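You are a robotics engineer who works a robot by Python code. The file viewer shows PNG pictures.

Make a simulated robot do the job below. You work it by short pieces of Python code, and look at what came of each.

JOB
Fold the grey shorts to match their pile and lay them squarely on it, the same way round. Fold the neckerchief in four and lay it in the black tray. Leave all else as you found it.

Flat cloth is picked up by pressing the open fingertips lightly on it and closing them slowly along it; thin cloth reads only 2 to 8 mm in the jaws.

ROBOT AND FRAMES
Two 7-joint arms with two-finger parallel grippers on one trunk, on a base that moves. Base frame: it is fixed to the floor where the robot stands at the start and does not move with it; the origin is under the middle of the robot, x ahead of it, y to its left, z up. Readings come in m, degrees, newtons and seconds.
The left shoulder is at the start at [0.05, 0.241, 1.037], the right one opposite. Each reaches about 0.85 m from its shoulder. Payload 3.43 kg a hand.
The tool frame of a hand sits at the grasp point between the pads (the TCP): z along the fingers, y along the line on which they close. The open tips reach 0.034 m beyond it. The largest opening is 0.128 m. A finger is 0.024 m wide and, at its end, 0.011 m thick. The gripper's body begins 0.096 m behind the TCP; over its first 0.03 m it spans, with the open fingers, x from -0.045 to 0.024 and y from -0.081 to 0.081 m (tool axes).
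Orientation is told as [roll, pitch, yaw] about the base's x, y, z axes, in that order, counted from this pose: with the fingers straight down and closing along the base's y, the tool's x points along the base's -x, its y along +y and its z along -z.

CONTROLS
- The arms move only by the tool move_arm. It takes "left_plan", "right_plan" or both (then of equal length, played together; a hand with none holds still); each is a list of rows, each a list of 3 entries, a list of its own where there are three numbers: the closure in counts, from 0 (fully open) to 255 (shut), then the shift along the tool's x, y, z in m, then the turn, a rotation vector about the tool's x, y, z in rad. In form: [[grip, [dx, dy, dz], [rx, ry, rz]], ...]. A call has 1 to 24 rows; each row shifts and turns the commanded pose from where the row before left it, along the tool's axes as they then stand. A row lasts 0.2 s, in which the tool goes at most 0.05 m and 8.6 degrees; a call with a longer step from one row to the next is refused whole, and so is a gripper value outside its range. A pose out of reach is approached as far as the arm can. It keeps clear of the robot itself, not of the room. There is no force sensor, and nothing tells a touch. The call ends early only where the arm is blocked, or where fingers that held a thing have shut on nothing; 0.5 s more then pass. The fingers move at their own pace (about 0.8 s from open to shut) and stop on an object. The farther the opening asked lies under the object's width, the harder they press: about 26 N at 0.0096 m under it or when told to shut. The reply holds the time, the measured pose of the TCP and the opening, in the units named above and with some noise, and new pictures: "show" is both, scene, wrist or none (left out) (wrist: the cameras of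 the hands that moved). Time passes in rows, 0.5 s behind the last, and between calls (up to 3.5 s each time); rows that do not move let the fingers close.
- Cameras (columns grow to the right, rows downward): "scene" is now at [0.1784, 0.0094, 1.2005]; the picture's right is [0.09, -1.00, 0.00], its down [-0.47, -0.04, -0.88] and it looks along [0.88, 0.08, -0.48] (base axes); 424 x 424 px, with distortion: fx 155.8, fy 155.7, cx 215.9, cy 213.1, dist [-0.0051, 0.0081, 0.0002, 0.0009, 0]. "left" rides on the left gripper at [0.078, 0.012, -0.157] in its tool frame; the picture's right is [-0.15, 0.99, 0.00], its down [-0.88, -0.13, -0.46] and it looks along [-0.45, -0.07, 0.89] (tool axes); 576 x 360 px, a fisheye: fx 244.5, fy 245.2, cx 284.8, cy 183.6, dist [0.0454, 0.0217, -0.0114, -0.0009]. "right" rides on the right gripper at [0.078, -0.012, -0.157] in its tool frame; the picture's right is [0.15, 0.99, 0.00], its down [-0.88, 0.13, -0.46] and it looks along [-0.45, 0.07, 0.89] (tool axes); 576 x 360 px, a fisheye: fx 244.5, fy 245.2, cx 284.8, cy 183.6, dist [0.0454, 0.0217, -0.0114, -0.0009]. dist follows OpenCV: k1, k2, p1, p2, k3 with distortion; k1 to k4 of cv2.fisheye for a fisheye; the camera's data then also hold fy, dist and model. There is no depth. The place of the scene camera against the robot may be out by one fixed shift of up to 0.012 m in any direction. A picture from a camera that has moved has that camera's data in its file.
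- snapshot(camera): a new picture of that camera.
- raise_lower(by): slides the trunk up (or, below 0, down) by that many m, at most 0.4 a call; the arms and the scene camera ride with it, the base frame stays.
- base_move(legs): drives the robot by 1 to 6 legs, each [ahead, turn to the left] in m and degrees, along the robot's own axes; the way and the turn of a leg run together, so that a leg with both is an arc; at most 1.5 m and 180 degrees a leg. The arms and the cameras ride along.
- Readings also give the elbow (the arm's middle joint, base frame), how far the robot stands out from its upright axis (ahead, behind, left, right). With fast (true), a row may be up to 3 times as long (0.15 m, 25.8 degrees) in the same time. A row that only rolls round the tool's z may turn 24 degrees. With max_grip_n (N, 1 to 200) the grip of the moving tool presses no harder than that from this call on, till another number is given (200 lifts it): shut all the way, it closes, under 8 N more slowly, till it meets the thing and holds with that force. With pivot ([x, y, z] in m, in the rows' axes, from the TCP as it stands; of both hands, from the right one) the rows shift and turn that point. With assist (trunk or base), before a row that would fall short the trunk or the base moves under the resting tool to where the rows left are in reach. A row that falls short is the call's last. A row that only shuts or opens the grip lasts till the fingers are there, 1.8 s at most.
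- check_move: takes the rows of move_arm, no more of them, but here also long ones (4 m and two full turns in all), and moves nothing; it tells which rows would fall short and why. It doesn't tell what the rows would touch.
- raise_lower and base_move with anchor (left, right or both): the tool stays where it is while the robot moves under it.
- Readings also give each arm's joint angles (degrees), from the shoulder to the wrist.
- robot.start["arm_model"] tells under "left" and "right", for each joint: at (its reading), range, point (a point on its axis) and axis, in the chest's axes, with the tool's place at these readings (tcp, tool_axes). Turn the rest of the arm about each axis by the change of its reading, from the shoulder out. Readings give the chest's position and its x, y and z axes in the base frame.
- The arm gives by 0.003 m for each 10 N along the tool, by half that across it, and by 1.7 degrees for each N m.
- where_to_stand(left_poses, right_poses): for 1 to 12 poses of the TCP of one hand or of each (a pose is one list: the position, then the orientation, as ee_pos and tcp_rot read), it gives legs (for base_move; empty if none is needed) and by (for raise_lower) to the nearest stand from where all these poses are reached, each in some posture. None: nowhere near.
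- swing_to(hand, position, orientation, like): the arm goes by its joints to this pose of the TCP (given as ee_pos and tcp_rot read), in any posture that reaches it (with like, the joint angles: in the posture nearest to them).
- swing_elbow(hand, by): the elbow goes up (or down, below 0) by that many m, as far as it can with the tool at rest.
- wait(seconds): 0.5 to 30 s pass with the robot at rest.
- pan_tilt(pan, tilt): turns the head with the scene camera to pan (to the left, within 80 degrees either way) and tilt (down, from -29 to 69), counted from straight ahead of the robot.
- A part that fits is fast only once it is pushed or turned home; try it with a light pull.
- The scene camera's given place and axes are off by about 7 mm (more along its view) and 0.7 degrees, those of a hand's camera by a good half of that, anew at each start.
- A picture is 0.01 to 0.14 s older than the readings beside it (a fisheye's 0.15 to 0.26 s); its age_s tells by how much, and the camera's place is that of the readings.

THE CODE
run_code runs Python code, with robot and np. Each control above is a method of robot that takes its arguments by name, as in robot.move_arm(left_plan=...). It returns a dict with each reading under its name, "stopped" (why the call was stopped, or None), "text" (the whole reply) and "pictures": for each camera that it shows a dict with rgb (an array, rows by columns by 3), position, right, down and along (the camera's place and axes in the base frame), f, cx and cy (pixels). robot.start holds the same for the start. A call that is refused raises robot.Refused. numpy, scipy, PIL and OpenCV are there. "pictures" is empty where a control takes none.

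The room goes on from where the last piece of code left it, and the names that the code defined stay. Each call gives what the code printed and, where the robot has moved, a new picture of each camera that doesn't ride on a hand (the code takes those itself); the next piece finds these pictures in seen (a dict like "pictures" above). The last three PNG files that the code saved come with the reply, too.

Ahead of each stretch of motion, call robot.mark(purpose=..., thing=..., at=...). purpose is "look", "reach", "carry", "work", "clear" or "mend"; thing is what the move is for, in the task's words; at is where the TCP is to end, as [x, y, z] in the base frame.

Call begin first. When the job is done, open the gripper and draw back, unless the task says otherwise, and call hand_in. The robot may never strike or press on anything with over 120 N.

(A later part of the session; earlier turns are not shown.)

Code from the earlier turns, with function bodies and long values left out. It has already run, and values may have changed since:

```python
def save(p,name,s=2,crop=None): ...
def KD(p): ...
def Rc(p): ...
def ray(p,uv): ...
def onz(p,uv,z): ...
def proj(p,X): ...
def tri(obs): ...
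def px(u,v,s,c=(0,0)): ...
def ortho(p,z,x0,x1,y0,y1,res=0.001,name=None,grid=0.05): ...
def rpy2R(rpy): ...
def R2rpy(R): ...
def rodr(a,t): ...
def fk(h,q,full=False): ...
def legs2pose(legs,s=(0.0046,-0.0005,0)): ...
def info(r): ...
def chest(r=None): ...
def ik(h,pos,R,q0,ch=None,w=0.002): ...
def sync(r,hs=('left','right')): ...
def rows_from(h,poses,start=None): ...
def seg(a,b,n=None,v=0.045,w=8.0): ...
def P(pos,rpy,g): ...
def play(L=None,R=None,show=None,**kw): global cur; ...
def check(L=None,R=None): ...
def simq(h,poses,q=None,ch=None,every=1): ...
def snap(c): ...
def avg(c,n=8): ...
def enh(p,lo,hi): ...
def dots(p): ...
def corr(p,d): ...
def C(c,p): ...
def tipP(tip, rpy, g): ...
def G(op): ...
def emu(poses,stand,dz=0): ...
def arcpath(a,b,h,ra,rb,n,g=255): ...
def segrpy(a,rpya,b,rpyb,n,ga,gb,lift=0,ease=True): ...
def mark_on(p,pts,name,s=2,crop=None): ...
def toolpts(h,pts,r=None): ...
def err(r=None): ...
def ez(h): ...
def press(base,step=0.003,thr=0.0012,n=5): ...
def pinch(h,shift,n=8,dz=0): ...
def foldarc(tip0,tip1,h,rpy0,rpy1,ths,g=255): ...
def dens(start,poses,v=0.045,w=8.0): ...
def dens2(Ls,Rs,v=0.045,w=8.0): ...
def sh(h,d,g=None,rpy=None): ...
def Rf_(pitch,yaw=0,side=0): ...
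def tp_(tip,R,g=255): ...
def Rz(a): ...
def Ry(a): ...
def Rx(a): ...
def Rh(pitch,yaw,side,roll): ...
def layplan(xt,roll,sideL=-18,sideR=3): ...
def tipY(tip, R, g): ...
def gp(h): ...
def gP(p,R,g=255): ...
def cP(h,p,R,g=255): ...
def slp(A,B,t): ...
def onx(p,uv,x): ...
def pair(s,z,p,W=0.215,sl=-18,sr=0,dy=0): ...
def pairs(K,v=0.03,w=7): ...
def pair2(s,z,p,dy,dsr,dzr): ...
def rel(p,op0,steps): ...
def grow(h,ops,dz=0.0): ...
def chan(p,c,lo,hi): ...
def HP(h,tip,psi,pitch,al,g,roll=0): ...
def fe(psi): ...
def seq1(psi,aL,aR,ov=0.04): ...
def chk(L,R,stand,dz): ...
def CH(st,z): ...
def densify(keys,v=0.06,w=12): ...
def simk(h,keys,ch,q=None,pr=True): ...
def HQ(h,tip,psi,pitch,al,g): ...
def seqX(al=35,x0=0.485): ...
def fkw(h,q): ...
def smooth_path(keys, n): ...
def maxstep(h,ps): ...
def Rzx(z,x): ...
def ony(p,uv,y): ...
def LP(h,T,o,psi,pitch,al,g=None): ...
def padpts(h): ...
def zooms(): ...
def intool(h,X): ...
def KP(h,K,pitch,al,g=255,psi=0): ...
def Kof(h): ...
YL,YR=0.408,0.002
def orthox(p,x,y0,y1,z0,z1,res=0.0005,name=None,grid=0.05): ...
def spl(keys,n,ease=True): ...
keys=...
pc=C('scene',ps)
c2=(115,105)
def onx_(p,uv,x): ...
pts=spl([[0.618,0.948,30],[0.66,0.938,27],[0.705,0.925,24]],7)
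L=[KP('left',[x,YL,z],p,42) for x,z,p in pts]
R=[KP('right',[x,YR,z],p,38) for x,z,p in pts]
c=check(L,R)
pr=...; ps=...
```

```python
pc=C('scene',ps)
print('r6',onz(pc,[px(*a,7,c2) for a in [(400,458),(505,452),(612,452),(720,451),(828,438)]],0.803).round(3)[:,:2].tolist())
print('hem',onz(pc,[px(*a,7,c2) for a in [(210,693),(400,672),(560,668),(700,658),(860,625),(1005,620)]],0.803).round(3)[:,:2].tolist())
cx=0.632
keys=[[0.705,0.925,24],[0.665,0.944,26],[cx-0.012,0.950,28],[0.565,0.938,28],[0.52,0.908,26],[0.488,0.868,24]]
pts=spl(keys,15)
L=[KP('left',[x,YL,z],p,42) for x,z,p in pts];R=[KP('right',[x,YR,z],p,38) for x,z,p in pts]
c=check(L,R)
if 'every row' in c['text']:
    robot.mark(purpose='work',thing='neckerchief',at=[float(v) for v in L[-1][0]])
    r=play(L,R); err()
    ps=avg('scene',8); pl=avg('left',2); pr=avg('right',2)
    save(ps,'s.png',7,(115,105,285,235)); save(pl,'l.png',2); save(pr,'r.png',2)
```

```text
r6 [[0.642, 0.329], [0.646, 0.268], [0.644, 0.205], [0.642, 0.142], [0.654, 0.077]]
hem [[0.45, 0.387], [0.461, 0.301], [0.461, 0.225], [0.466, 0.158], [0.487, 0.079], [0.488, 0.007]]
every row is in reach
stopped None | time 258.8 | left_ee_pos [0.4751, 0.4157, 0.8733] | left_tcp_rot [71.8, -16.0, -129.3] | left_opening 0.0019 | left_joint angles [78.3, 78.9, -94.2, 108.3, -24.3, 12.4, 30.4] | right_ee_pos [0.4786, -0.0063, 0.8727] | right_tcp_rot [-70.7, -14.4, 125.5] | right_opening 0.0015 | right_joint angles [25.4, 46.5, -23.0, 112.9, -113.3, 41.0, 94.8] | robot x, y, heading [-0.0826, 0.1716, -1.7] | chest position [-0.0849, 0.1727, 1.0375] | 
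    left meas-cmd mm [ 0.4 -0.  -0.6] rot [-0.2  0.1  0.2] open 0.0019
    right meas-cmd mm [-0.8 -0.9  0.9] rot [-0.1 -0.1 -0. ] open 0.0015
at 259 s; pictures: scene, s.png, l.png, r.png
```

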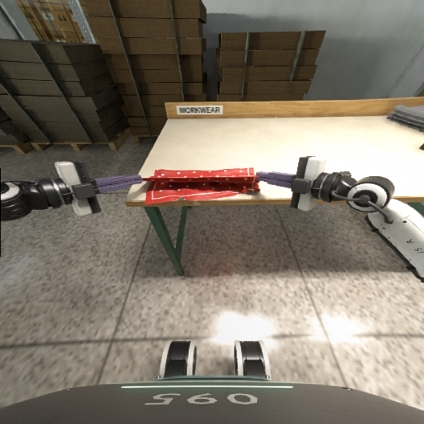

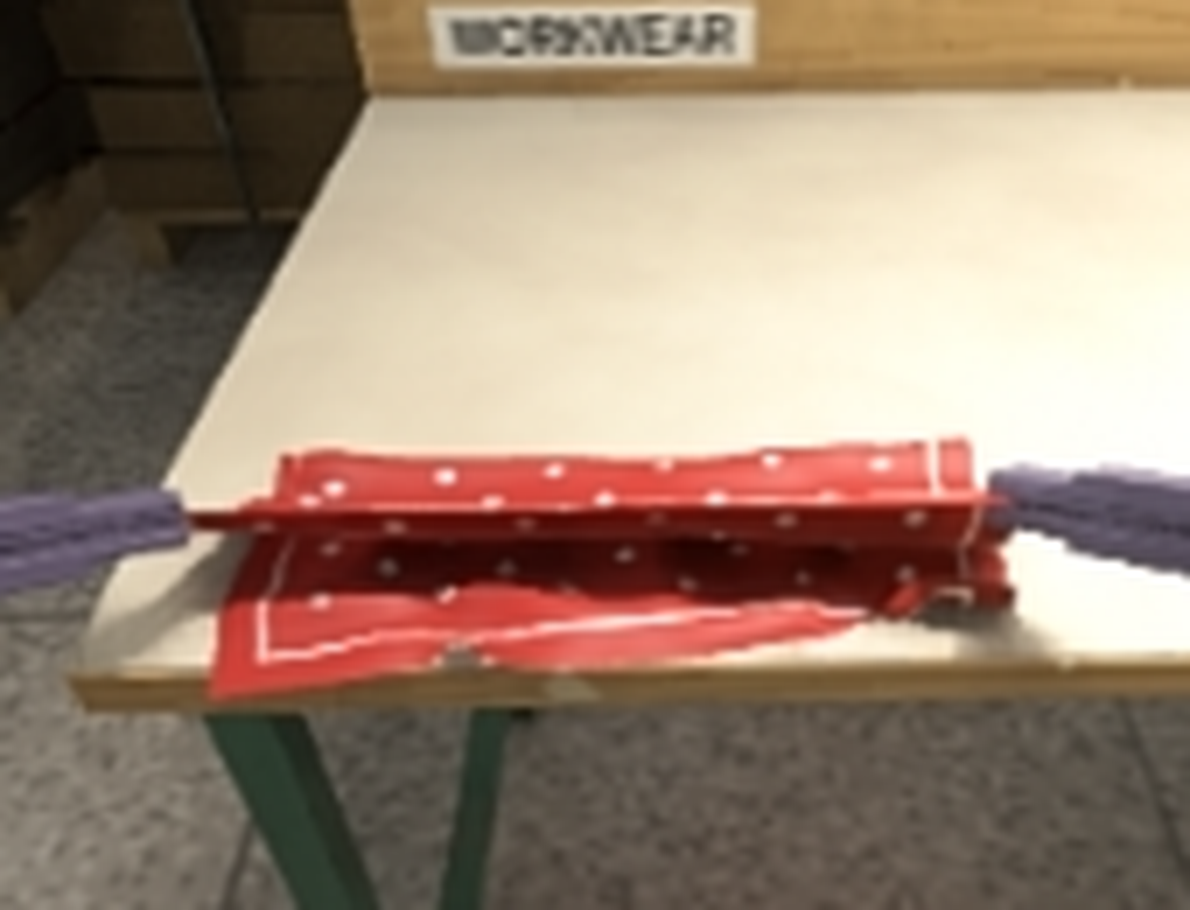

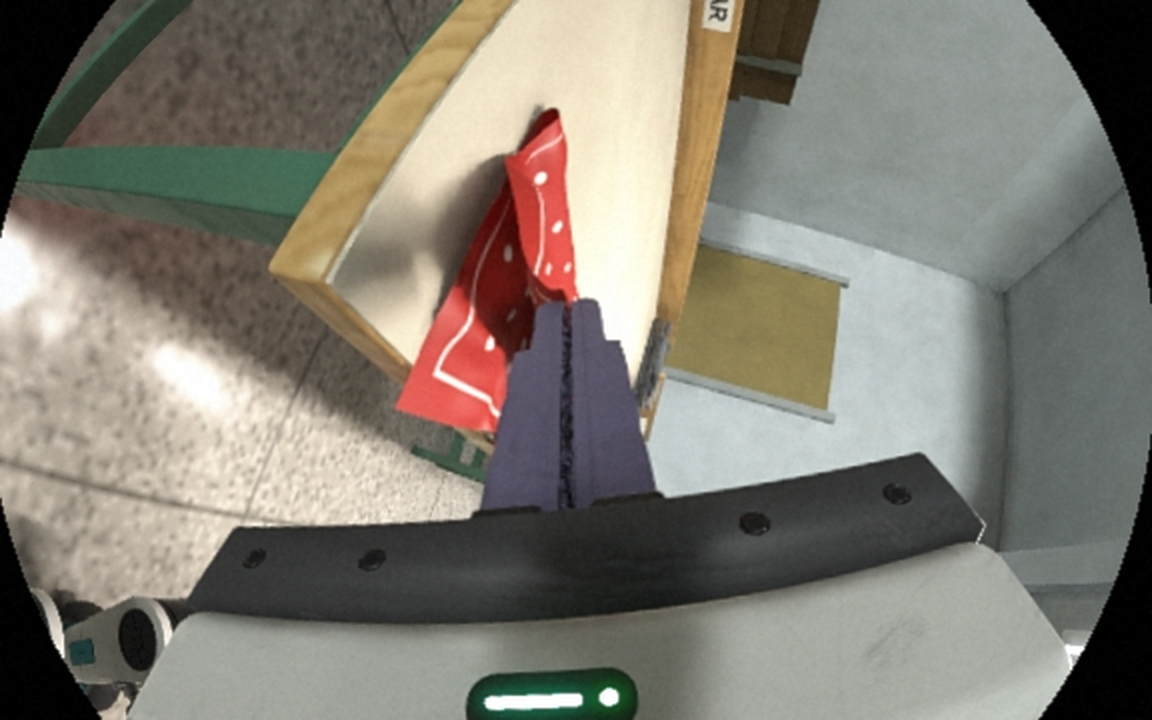

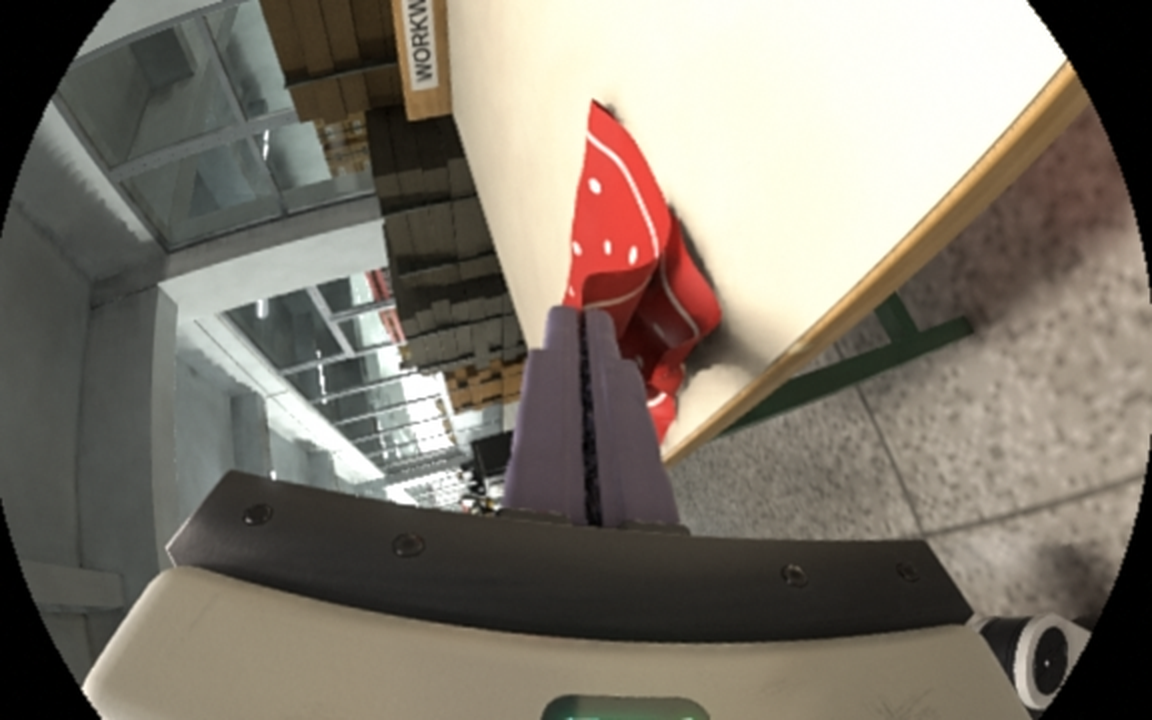

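```python
keys=[[0.488,0.868,24],[0.466,0.845,20],[0.448,0.832,16],[0.425,0.827,12]]
pts=spl(keys,8)
L=[KP('left',[x,YL,z],p,42) for x,z,p in pts];R=[KP('right',[x,YR,z],p,38) for x,z,p in pts]
c=check(L,R)
if 'every row' in c['text']:
    robot.mark(purpose='work',thing='neckerchief',at=[float(v) for v in L[-1][0]])
    r=play(L,R); err()
    ps=avg('scene',8); pl=avg('left',2); pr=avg('right',2)
    save(ps,'s.png',7,(115,140,285,235)); save(pl,'l.png',4,(160,20,400,260)); save(pr,'r.png',4,(200,20,440,260))
```

```text
every row is in reach
stopped None | time 261.3 | left_ee_pos [0.4106, 0.415, 0.8299] | left_tcp_rot [81.1, -8.1, -131.3] | left_opening 0.0019 | left_joint angles [8.2, 82.2, -37.7, 116.4, 40.3, 15.0, -55.4] | right_ee_pos [0.4152, -0.006, 0.8301] | right_tcp_rot [-80.5, -7.2, 127.3] | right_opening 0.0015 | right_joint angles [1.9, 50.5, -18.4, 121.7, -117.8, 18.9, 83.8] | robot x, y, heading [-0.0826, 0.1716, -1.7] | chest position [-0.085, 0.1727, 1.037] | 
    left meas-cmd mm [-0.2 -0.7 -0.1] rot [-0.1  0.   0.1] open 0.0019
    right meas-cmd mm [-0.6 -0.6  1.1] rot [-0.1 -0.1 -0.1] open 0.0015
at 262 s; pictures: scene, s.png, l.png, r.png
```

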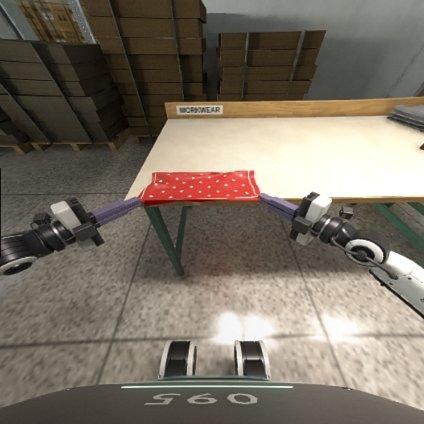

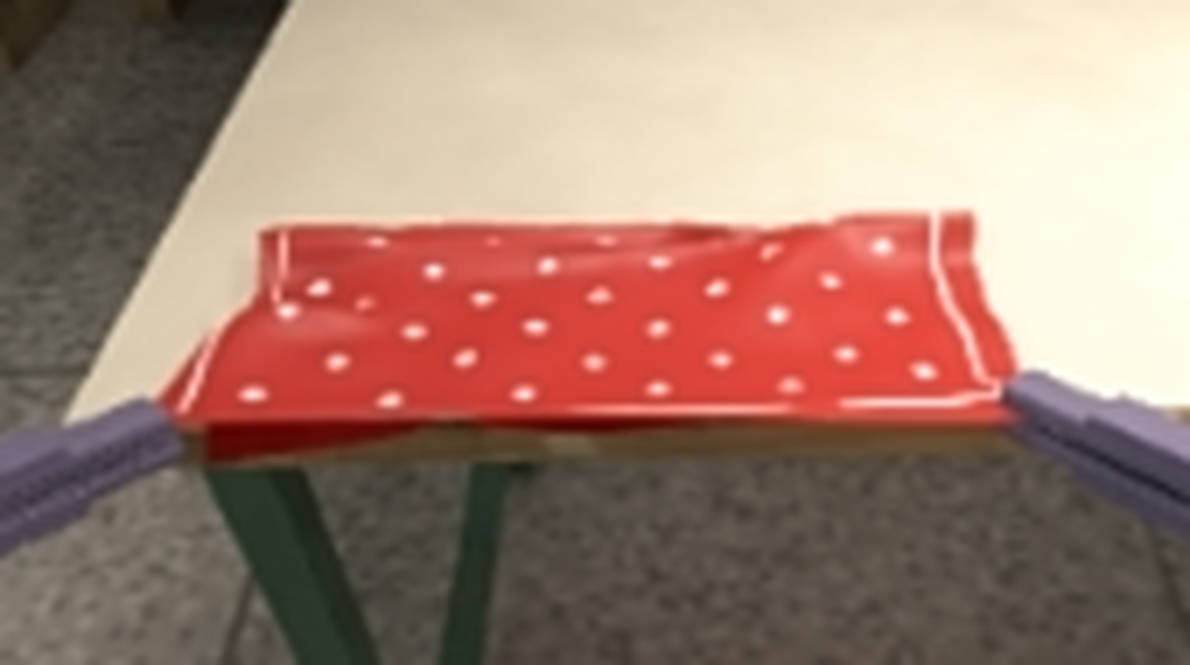

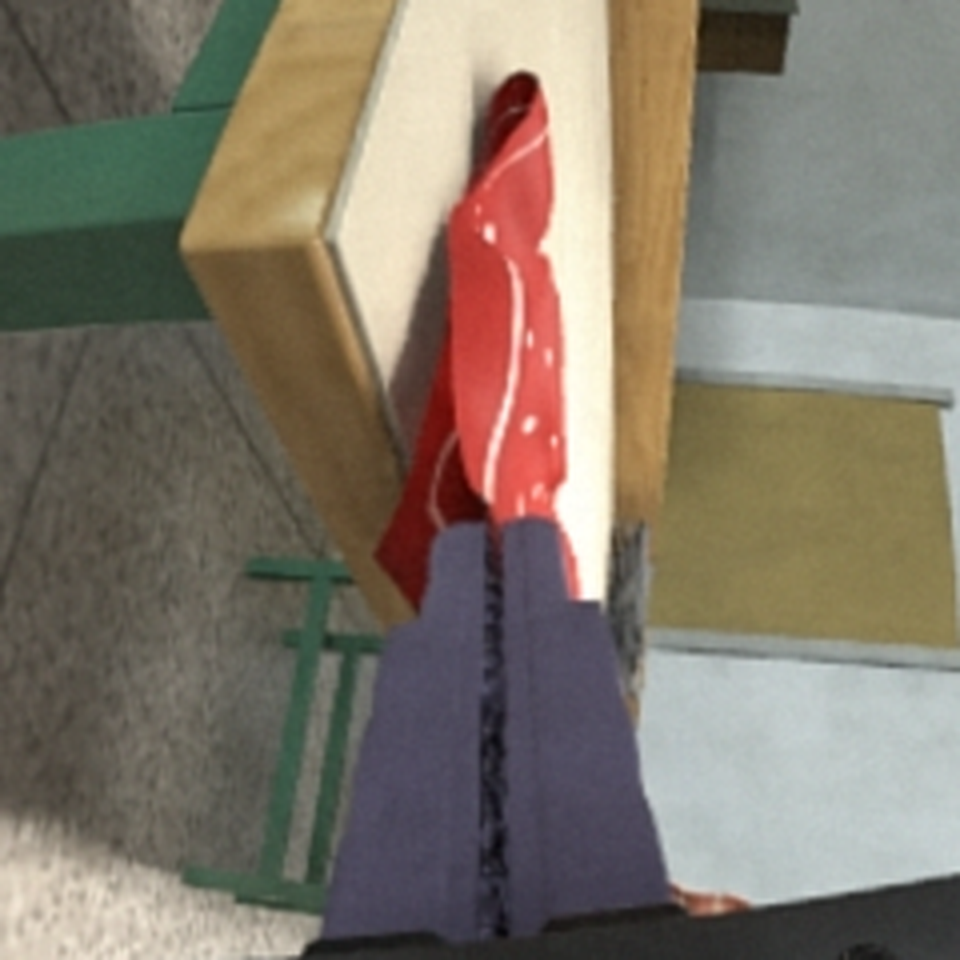

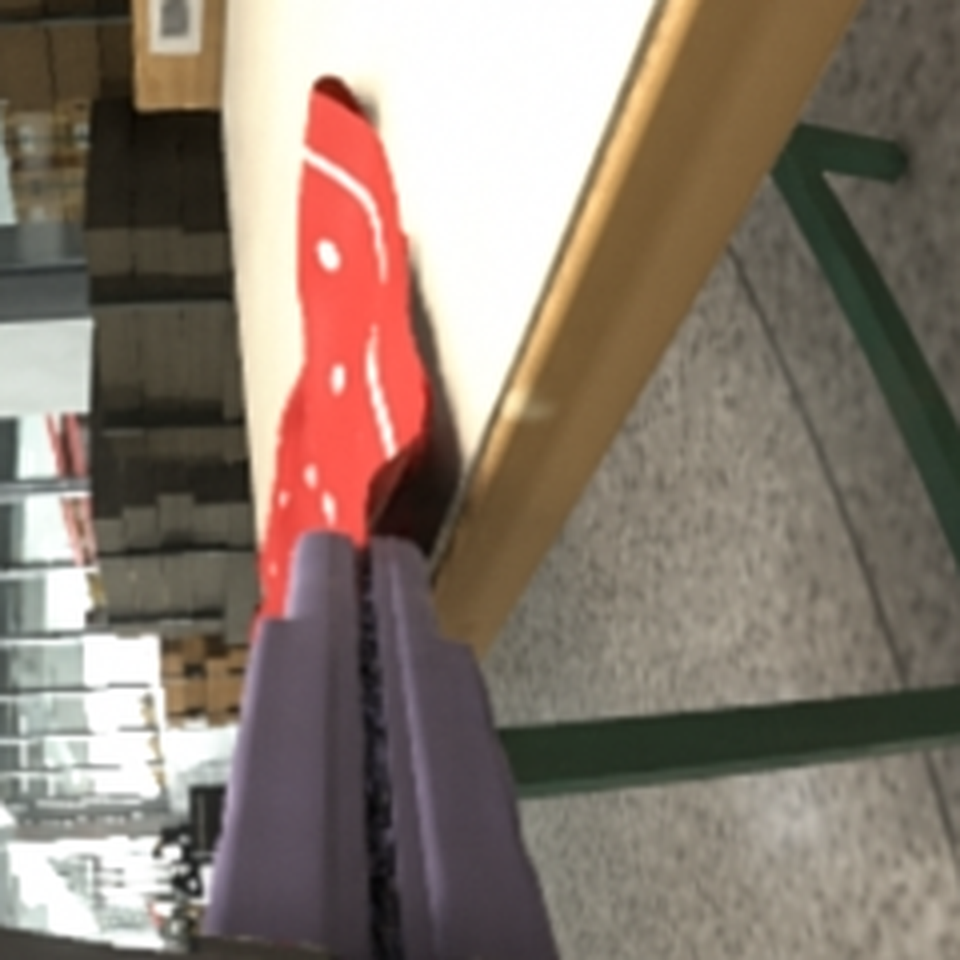

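```python
L=[];R=[]
for t in (0.12,0.35,0.62,0.86,1.0):
    L.append(KP('left',[0.425-0.026*t,YL,0.827-0.017*t],12-12*t,42)); R.append(KP('right',[0.425-0.036*t,YR,0.827-0.017*t],12-12*t,38))
c=check(L,R)
if 'every row' in c['text']:
    robot.mark(purpose='work',thing='neckerchief',at=[float(v) for v in L[-1][0]])
    r=play(L,R); err()
    ps=avg('scene',8); pl=avg('left',2); pr=avg('right',2)
    save(ps,'s.png',7,(115,140,285,235)); save(pl,'l.png',4,(160,20,400,260)); save(pr,'r.png',4,(200,20,440,260))
```

```text
every row is in reach
stopped None | time 263.5 | left_ee_pos [0.3846, 0.4156, 0.8091] | left_tcp_rot [89.8, 0.2, -132.1] | left_opening 0.0019 | left_joint angles [-6.8, 77.6, -31.3, 113.9, 46.9, 28.3, -78.5] | right_ee_pos [0.3782, -0.0064, 0.8107] | right_tcp_rot [-90.1, 0.2, 128.0] | right_opening 0.0015 | right_joint angles [-2.8, 59.8, -30.8, 120.9, -117.0, -9.5, 73.5] | robot x, y, heading [-0.0826, 0.1716, -1.7] | chest position [-0.085, 0.1727, 1.037] | 
    left meas-cmd mm [ 0.2 -0.1 -0.9] rot [ 0.3  0.  -0.1] open 0.0019
    right meas-cmd mm [-1.3 -1.   0.7] rot [-0.1 -0.2  0. ] open 0.0015
at 265 s; pictures: scene, s.png, l.png, r.png
```

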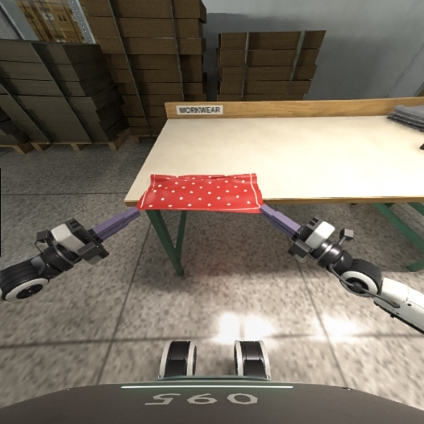

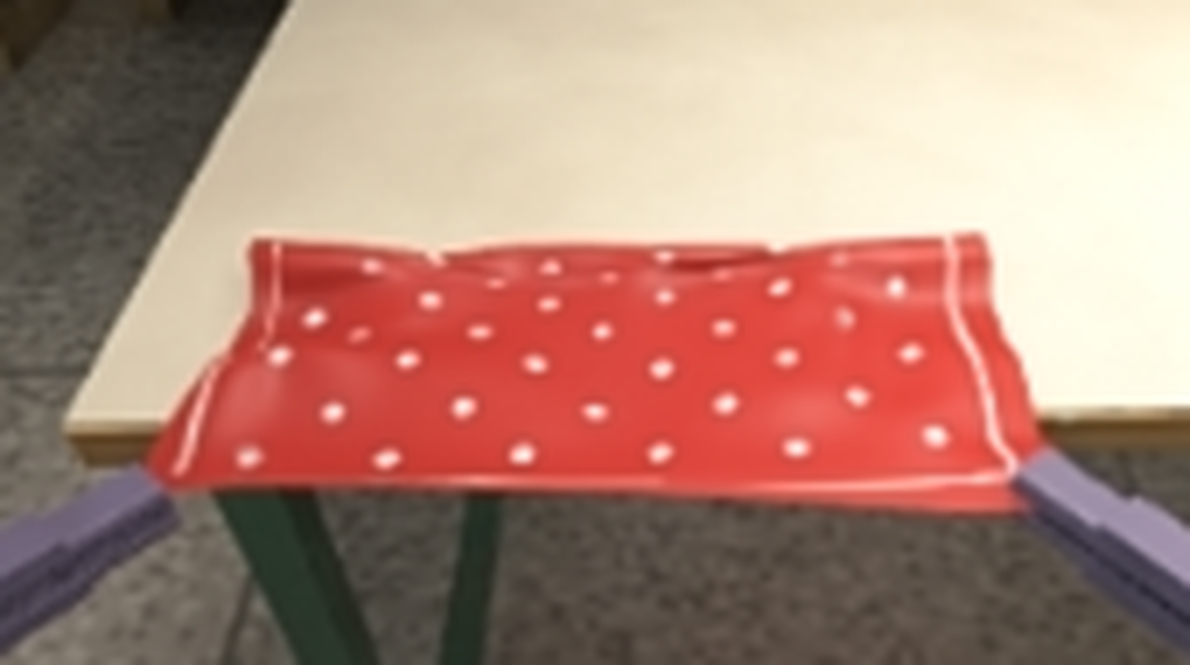

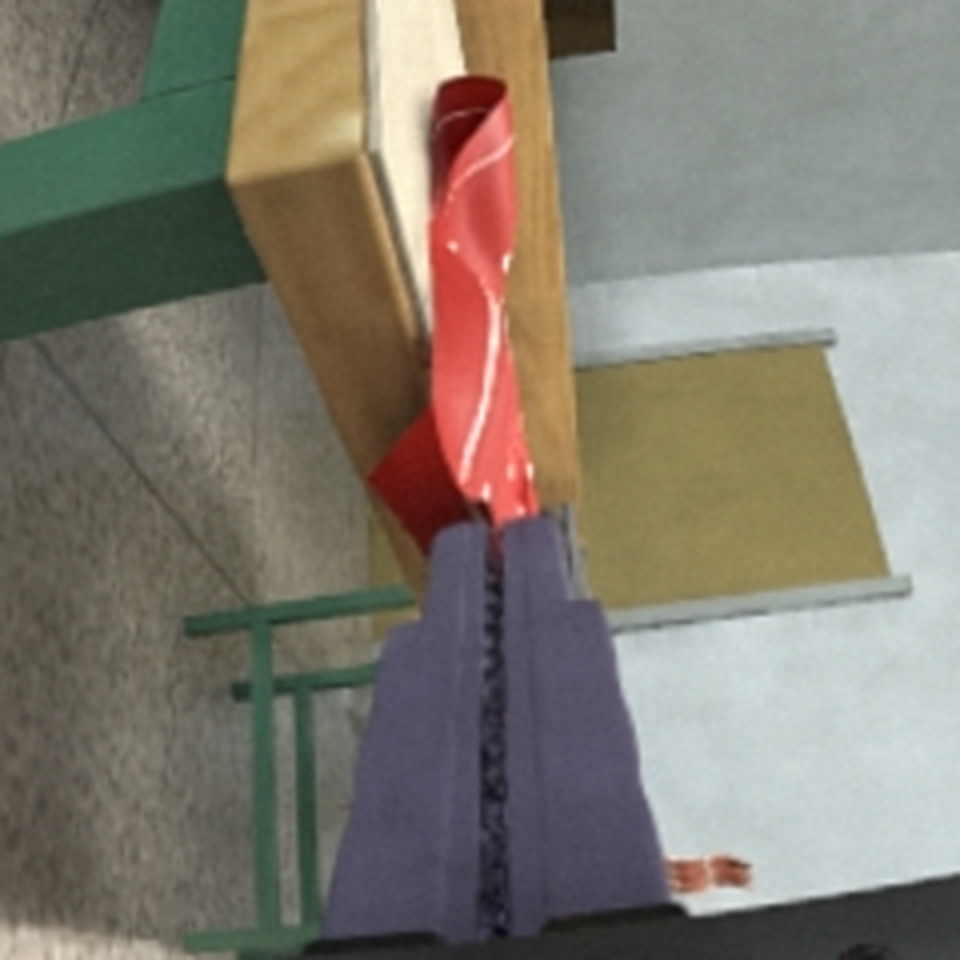

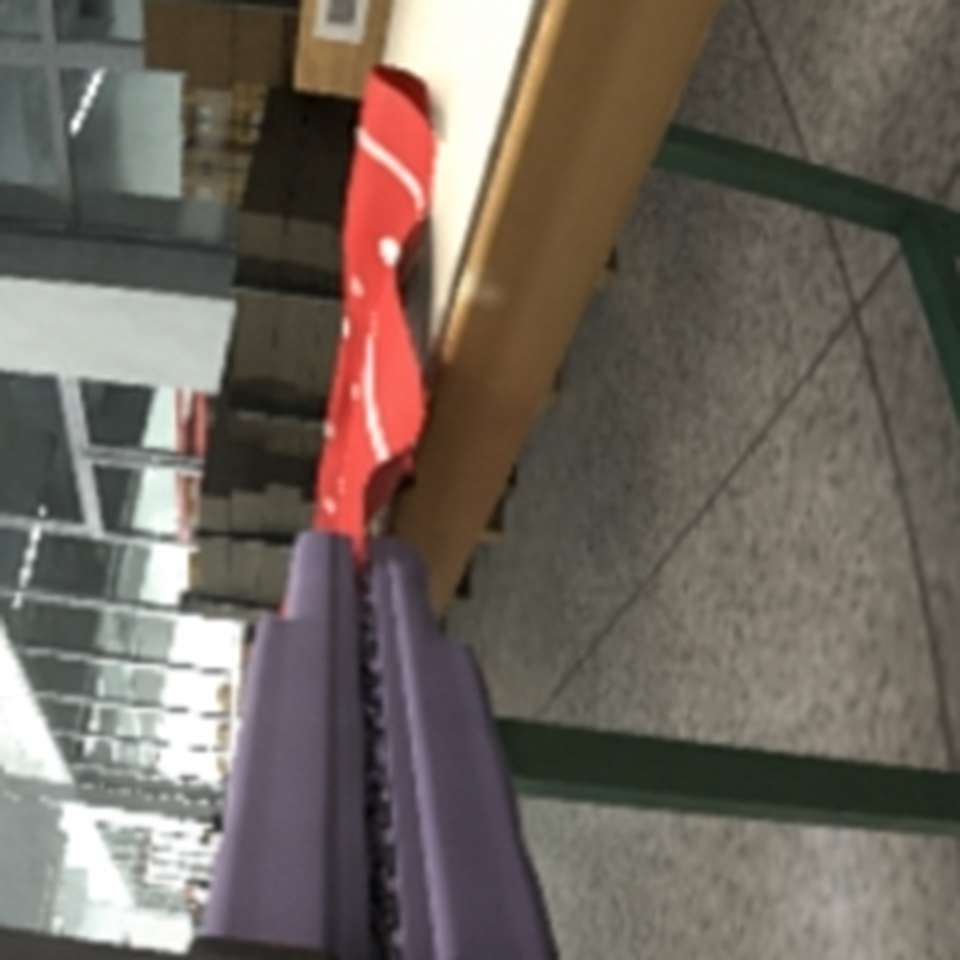

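```python
kl,kr=Kof('left'),Kof('right')
keys=[[kl[0],kl[2],0],[0.45,0.878,14],[0.525,0.96,27],[0.54,1.04,33],[0.50,1.13,37],[0.44,1.178,38],[0.388,1.172,38]]
pts=spl(keys,20)
L=[KP('left',[x,YL,z],p,42) for x,z,p in pts];R=[KP('right',[x+(kr[0]-kl[0])*max(0,1-(i+1)/4),YR,z],p,38) for i,(x,z,p) in enumerate(pts)]
print(maxstep('left',L));c=check(L,R)
if 'every row' in c['text']:
    robot.mark(purpose='mend',thing='neckerchief',at=[float(v) for v in L[-1][0]])
    r=play(L,R); err()
    ps=avg('scene',4); pl=avg('left',2); pr=avg('right',2)
    orthox(enh(C('scene',ps),0,180),0.40,-0.06,0.47,0.74,1.20,name='o1.png'); save(pl,'l.png',2); save(pr,'r.png',2)
```

```text
(np.float64(0.0342), np.float64(3.6))
every row is in reach
stopped None | time 269.9 | left_ee_pos [0.3768, 0.4153, 1.1805] | left_tcp_rot [60.0, -24.2, -125.2] | left_opening 0.0019 | left_joint angles [119.4, 76.1, -73.1, 105.9, -59.4, 67.9, 111.6] | right_ee_pos [0.3799, -0.0065, 1.1778] | right_tcp_rot [-58.6, -22.3, 121.6] | right_opening 0.0015 | right_joint angles [82.0, 41.9, -19.6, 109.8, -92.8, 94.8, 130.7] | robot x, y, heading [-0.0825, 0.1716, -1.7] | chest position [-0.0848, 0.1727, 1.0366] | 
    left meas-cmd mm [ 0.3 -0.4 -0.5] rot [ 0.  -0.2  0.2] open 0.0019
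    right meas-cmd mm [-0.6 -1.1 -0. ] rot [ 0.1 -0.2 -0.1] open 0.0015
at 272 s; pictures: scene, o1.png, l.png, r.png
```

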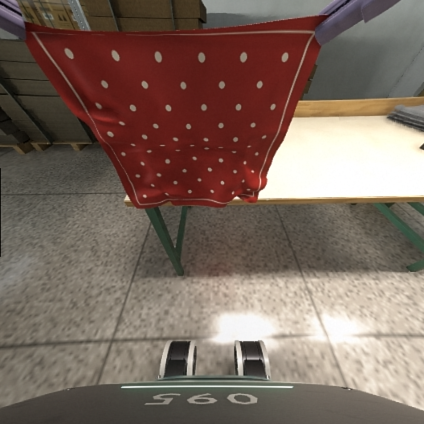

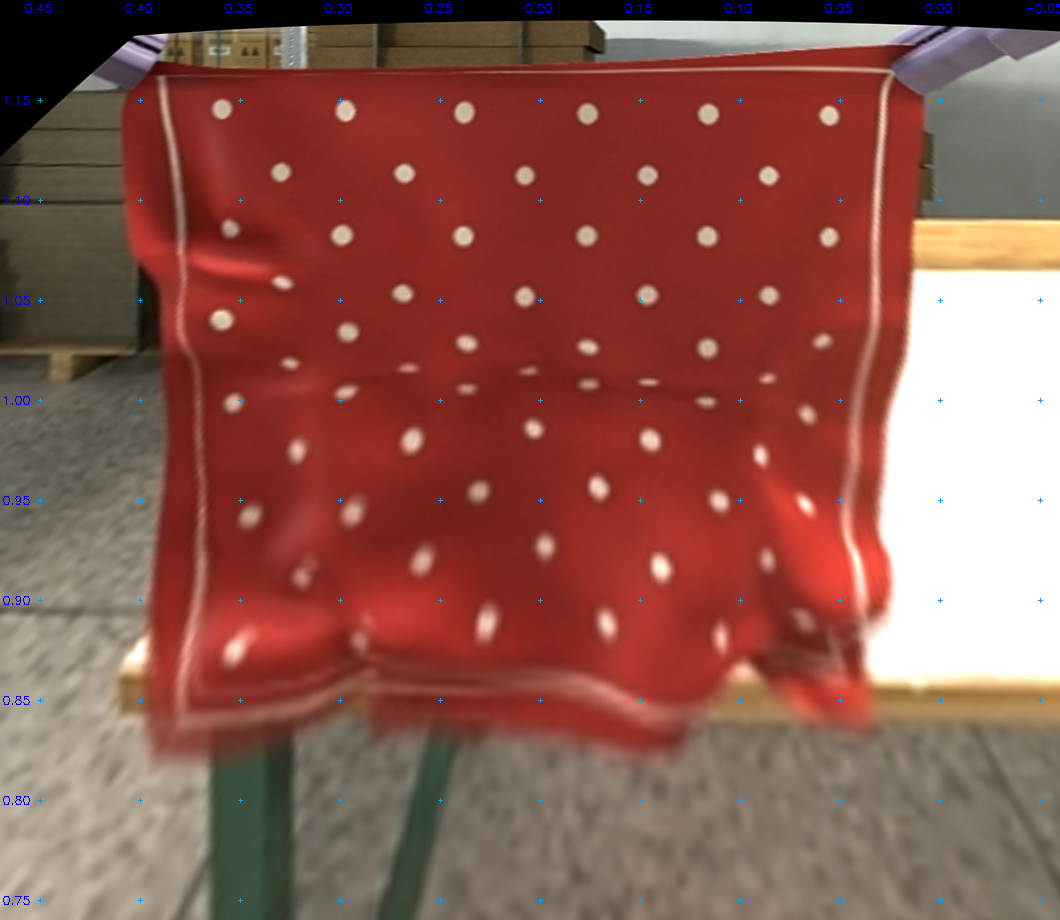

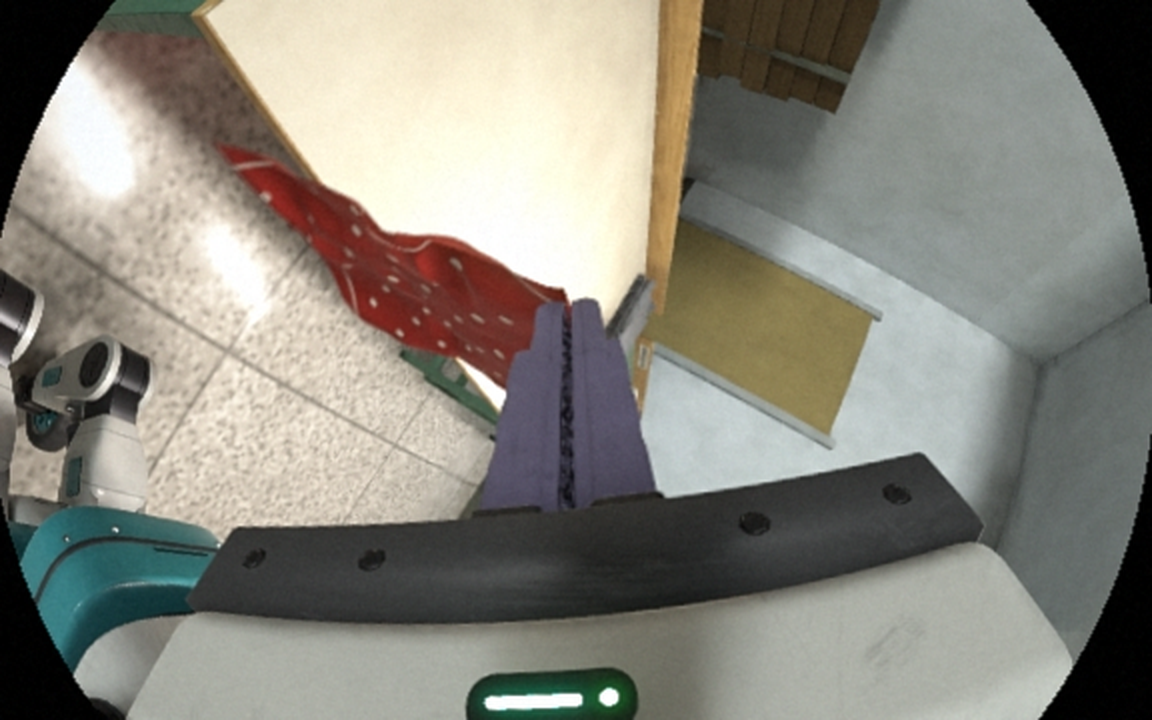

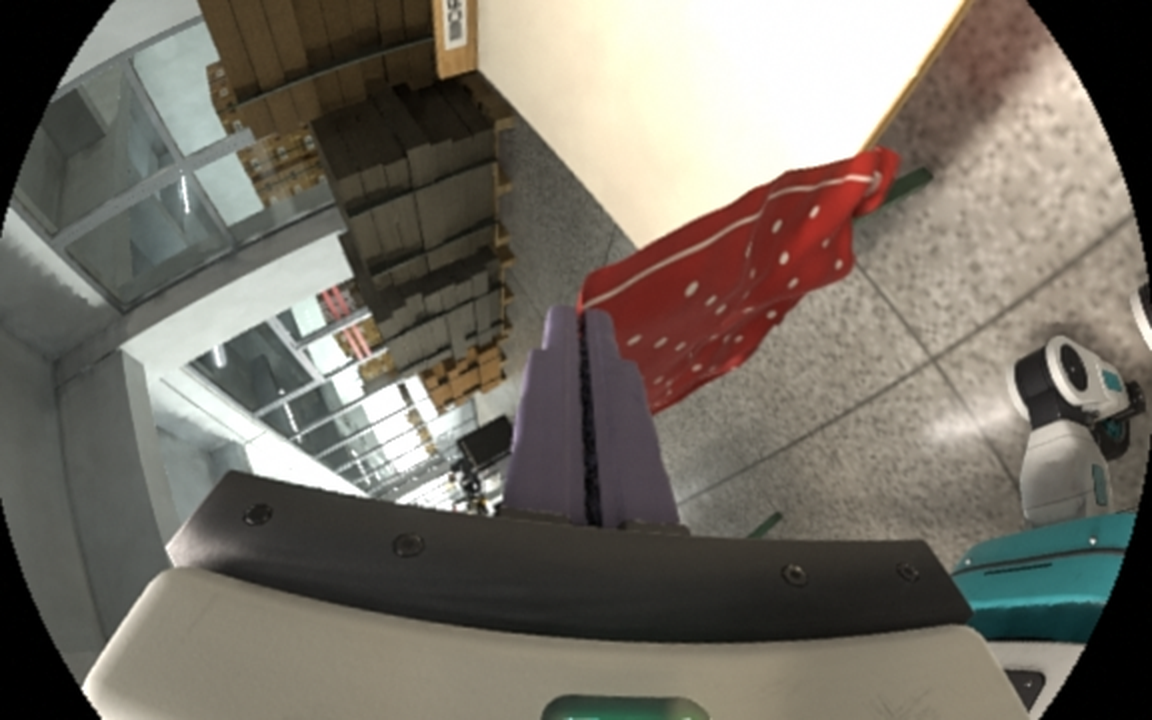

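```python
keys=[[0.388,1.172,38],[0.388,1.135,38],[0.40,1.102,38],[0.44,1.088,37],[0.50,1.075,36],[0.55,1.047,34],[0.595,0.997,32],[0.634,0.948,30]]
pts=spl(keys,22)
L=[KP('left',[x,YL,z],p,42) for x,z,p in pts];R=[KP('right',[x,YR,z],p,38) for x,z,p in pts]
print(maxstep('left',L));c=check(L,R)
if 'every row' in c['text']:
    robot.mark(purpose='work',thing='neckerchief',at=[float(v) for v in L[-1][0]])
    r=play(L,R); err()
    ps=avg('scene',8); pl=avg('left',2); pr=avg('right',2)
    save(ps,'s.png',7,(115,105,285,235)); save(pl,'l.png',2); save(pr,'r.png',2)
```

```text
(np.float64(0.0213), np.float64(0.8))
every row is in reach
stopped None | time 276.9 | left_ee_pos [0.6213, 0.4155, 0.9546] | left_tcp_rot [66.7, -19.8, -128.0] | left_opening 0.0019 | left_joint angles [83.5, 53.3, -78.0, 69.5, -50.4, 39.2, 61.2] | right_ee_pos [0.6259, -0.0059, 0.9527] | right_tcp_rot [-65.4, -17.8, 124.3] | right_opening 0.0015 | right_joint angles [59.4, 27.5, -27.8, 73.2, -107.1, 58.6, 82.6] | robot x, y, heading [-0.0826, 0.1716, -1.7] | chest position [-0.0849, 0.1727, 1.0374] | 
    left meas-cmd mm [-0.1 -0.2 -0.7] rot [-0.2  0.2 -0.1] open 0.0019
    right meas-cmd mm [ 0.1 -0.5 -0. ] rot [-0.2  0.   0.3] open 0.0015
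at 277 s; pictures: scene, s.png, l.png, r.png
```

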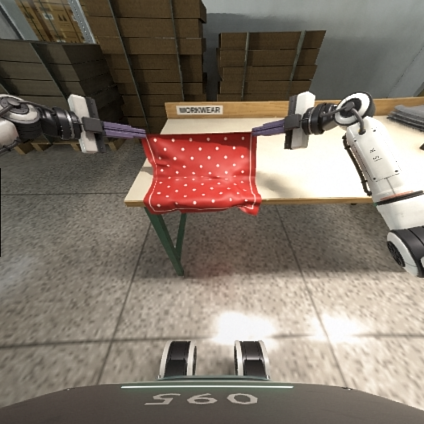

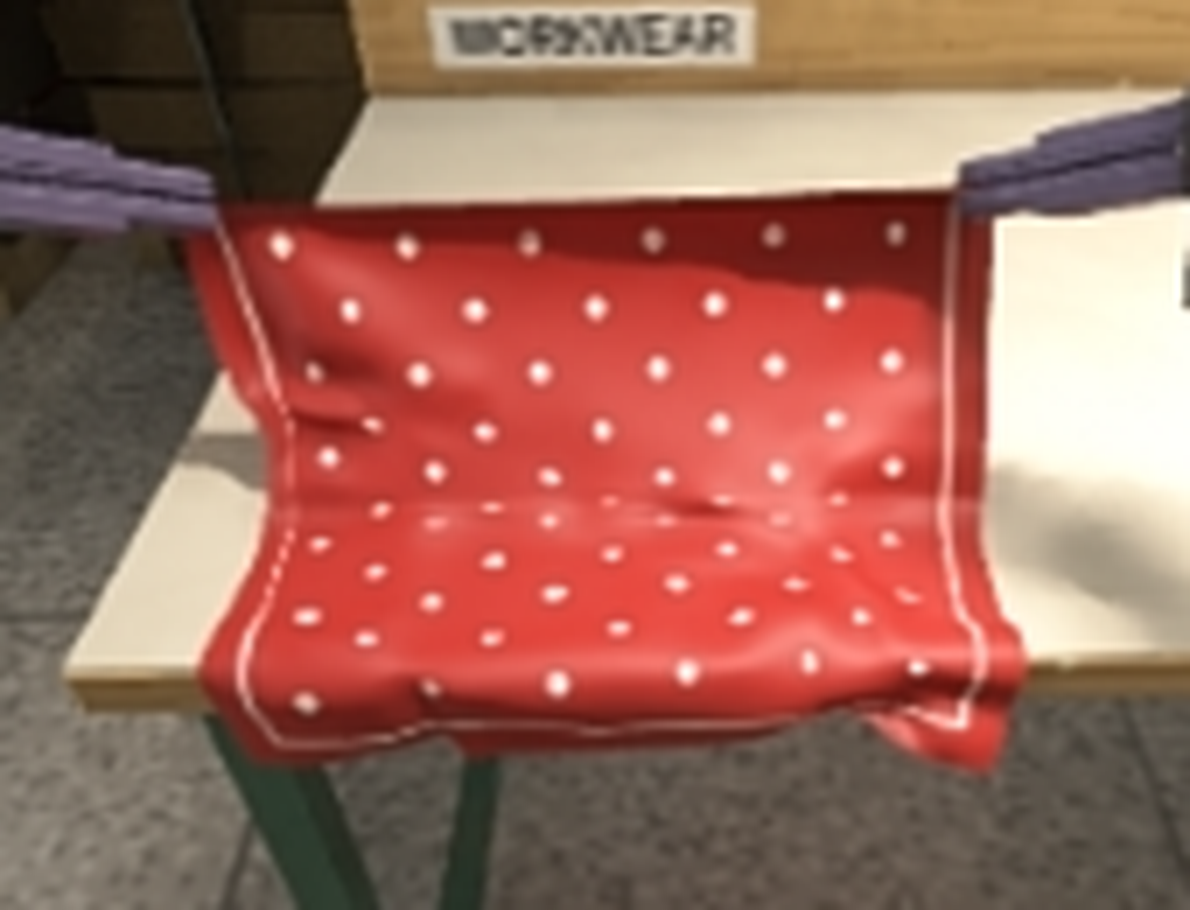

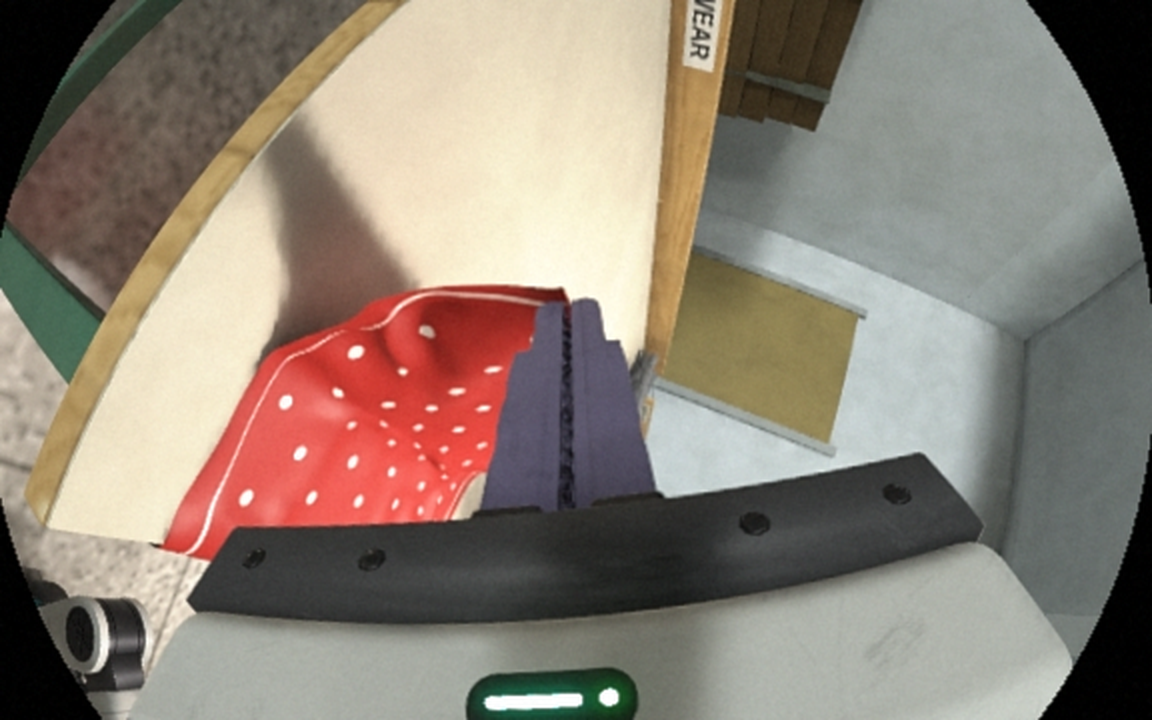

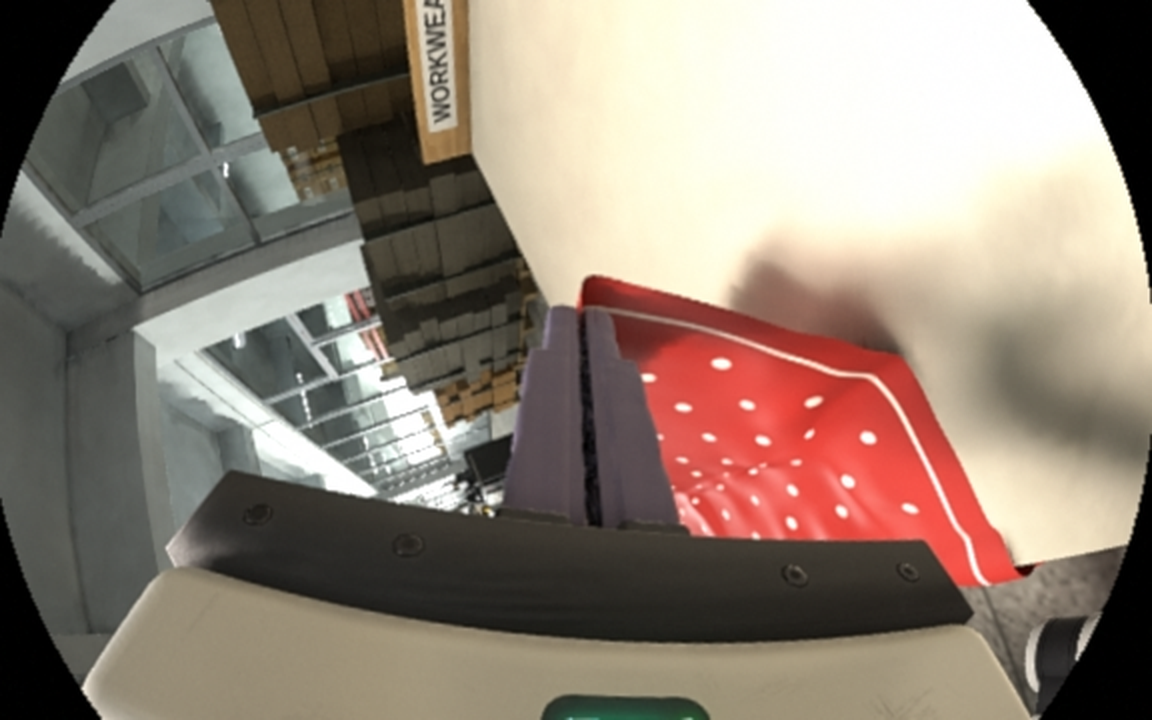

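```python
pc=C('scene',ps)
print('r6',onz(pc,[px(*a,7,c2) for a in [(381,510),(492,507),(610,501),(724,500),(838,499)]],0.803).round(3)[:,:2].tolist())
keys=[[0.634,0.948,30],[0.575,0.949,29],[0.518,0.934,27],[0.473,0.903,23],[0.442,0.864,17],[0.421,0.832,9],[0.411,0.812,2]]
pts=spl(keys,16)
L=[KP('left',[x,YL,z],p,42) for x,z,p in pts];R=[KP('right',[x,YR,z],p,38) for x,z,p in pts]
c=check(L,R)
if 'every row' in c['text']:
    robot.mark(purpose='work',thing='neckerchief',at=[float(v) for v in L[-1][0]])
    r=play(L,R); err()
    ps=avg('scene',8); pl=avg('left',2); pr=avg('right',2)
    save(ps,'s.png',7,(115,140,285,235)); save(pl,'l.png',4,(160,20,400,260)); save(pr,'r.png',4,(200,20,440,260))
```

```text
r6 [[0.593, 0.332], [0.594, 0.271], [0.597, 0.205], [0.596, 0.142], [0.594, 0.078]]
every row is in reach
stopped None | time 280.9 | left_ee_pos [0.3959, 0.4159, 0.8114] | left_tcp_rot [88.4, -1.3, -132.1] | left_opening 0.0019 | left_joint angles [1.4, 78.5, -38.0, 113.3, 48.0, 26.4, -76.0] | right_ee_pos [0.4016, -0.0067, 0.8118] | right_tcp_rot [-88.4, -1.3, 128.1] | right_opening 0.0015 | right_joint angles [7.1, 61.2, -38.1, 118.2, -104.8, -8.4, 66.8] | robot x, y, heading [-0.0826, 0.1716, -1.7] | chest position [-0.0851, 0.1727, 1.0368] | 
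    left meas-cmd mm [-0.5  0.2 -1.1] rot [ 0.1  0.1 -0.1] open 0.0019
    right meas-cmd mm [ 0.1 -1.3 -0.5] rot [0.  0.1 0.1] open 0.0015
at 282 s; pictures: scene, s.png, l.png, r.png
```

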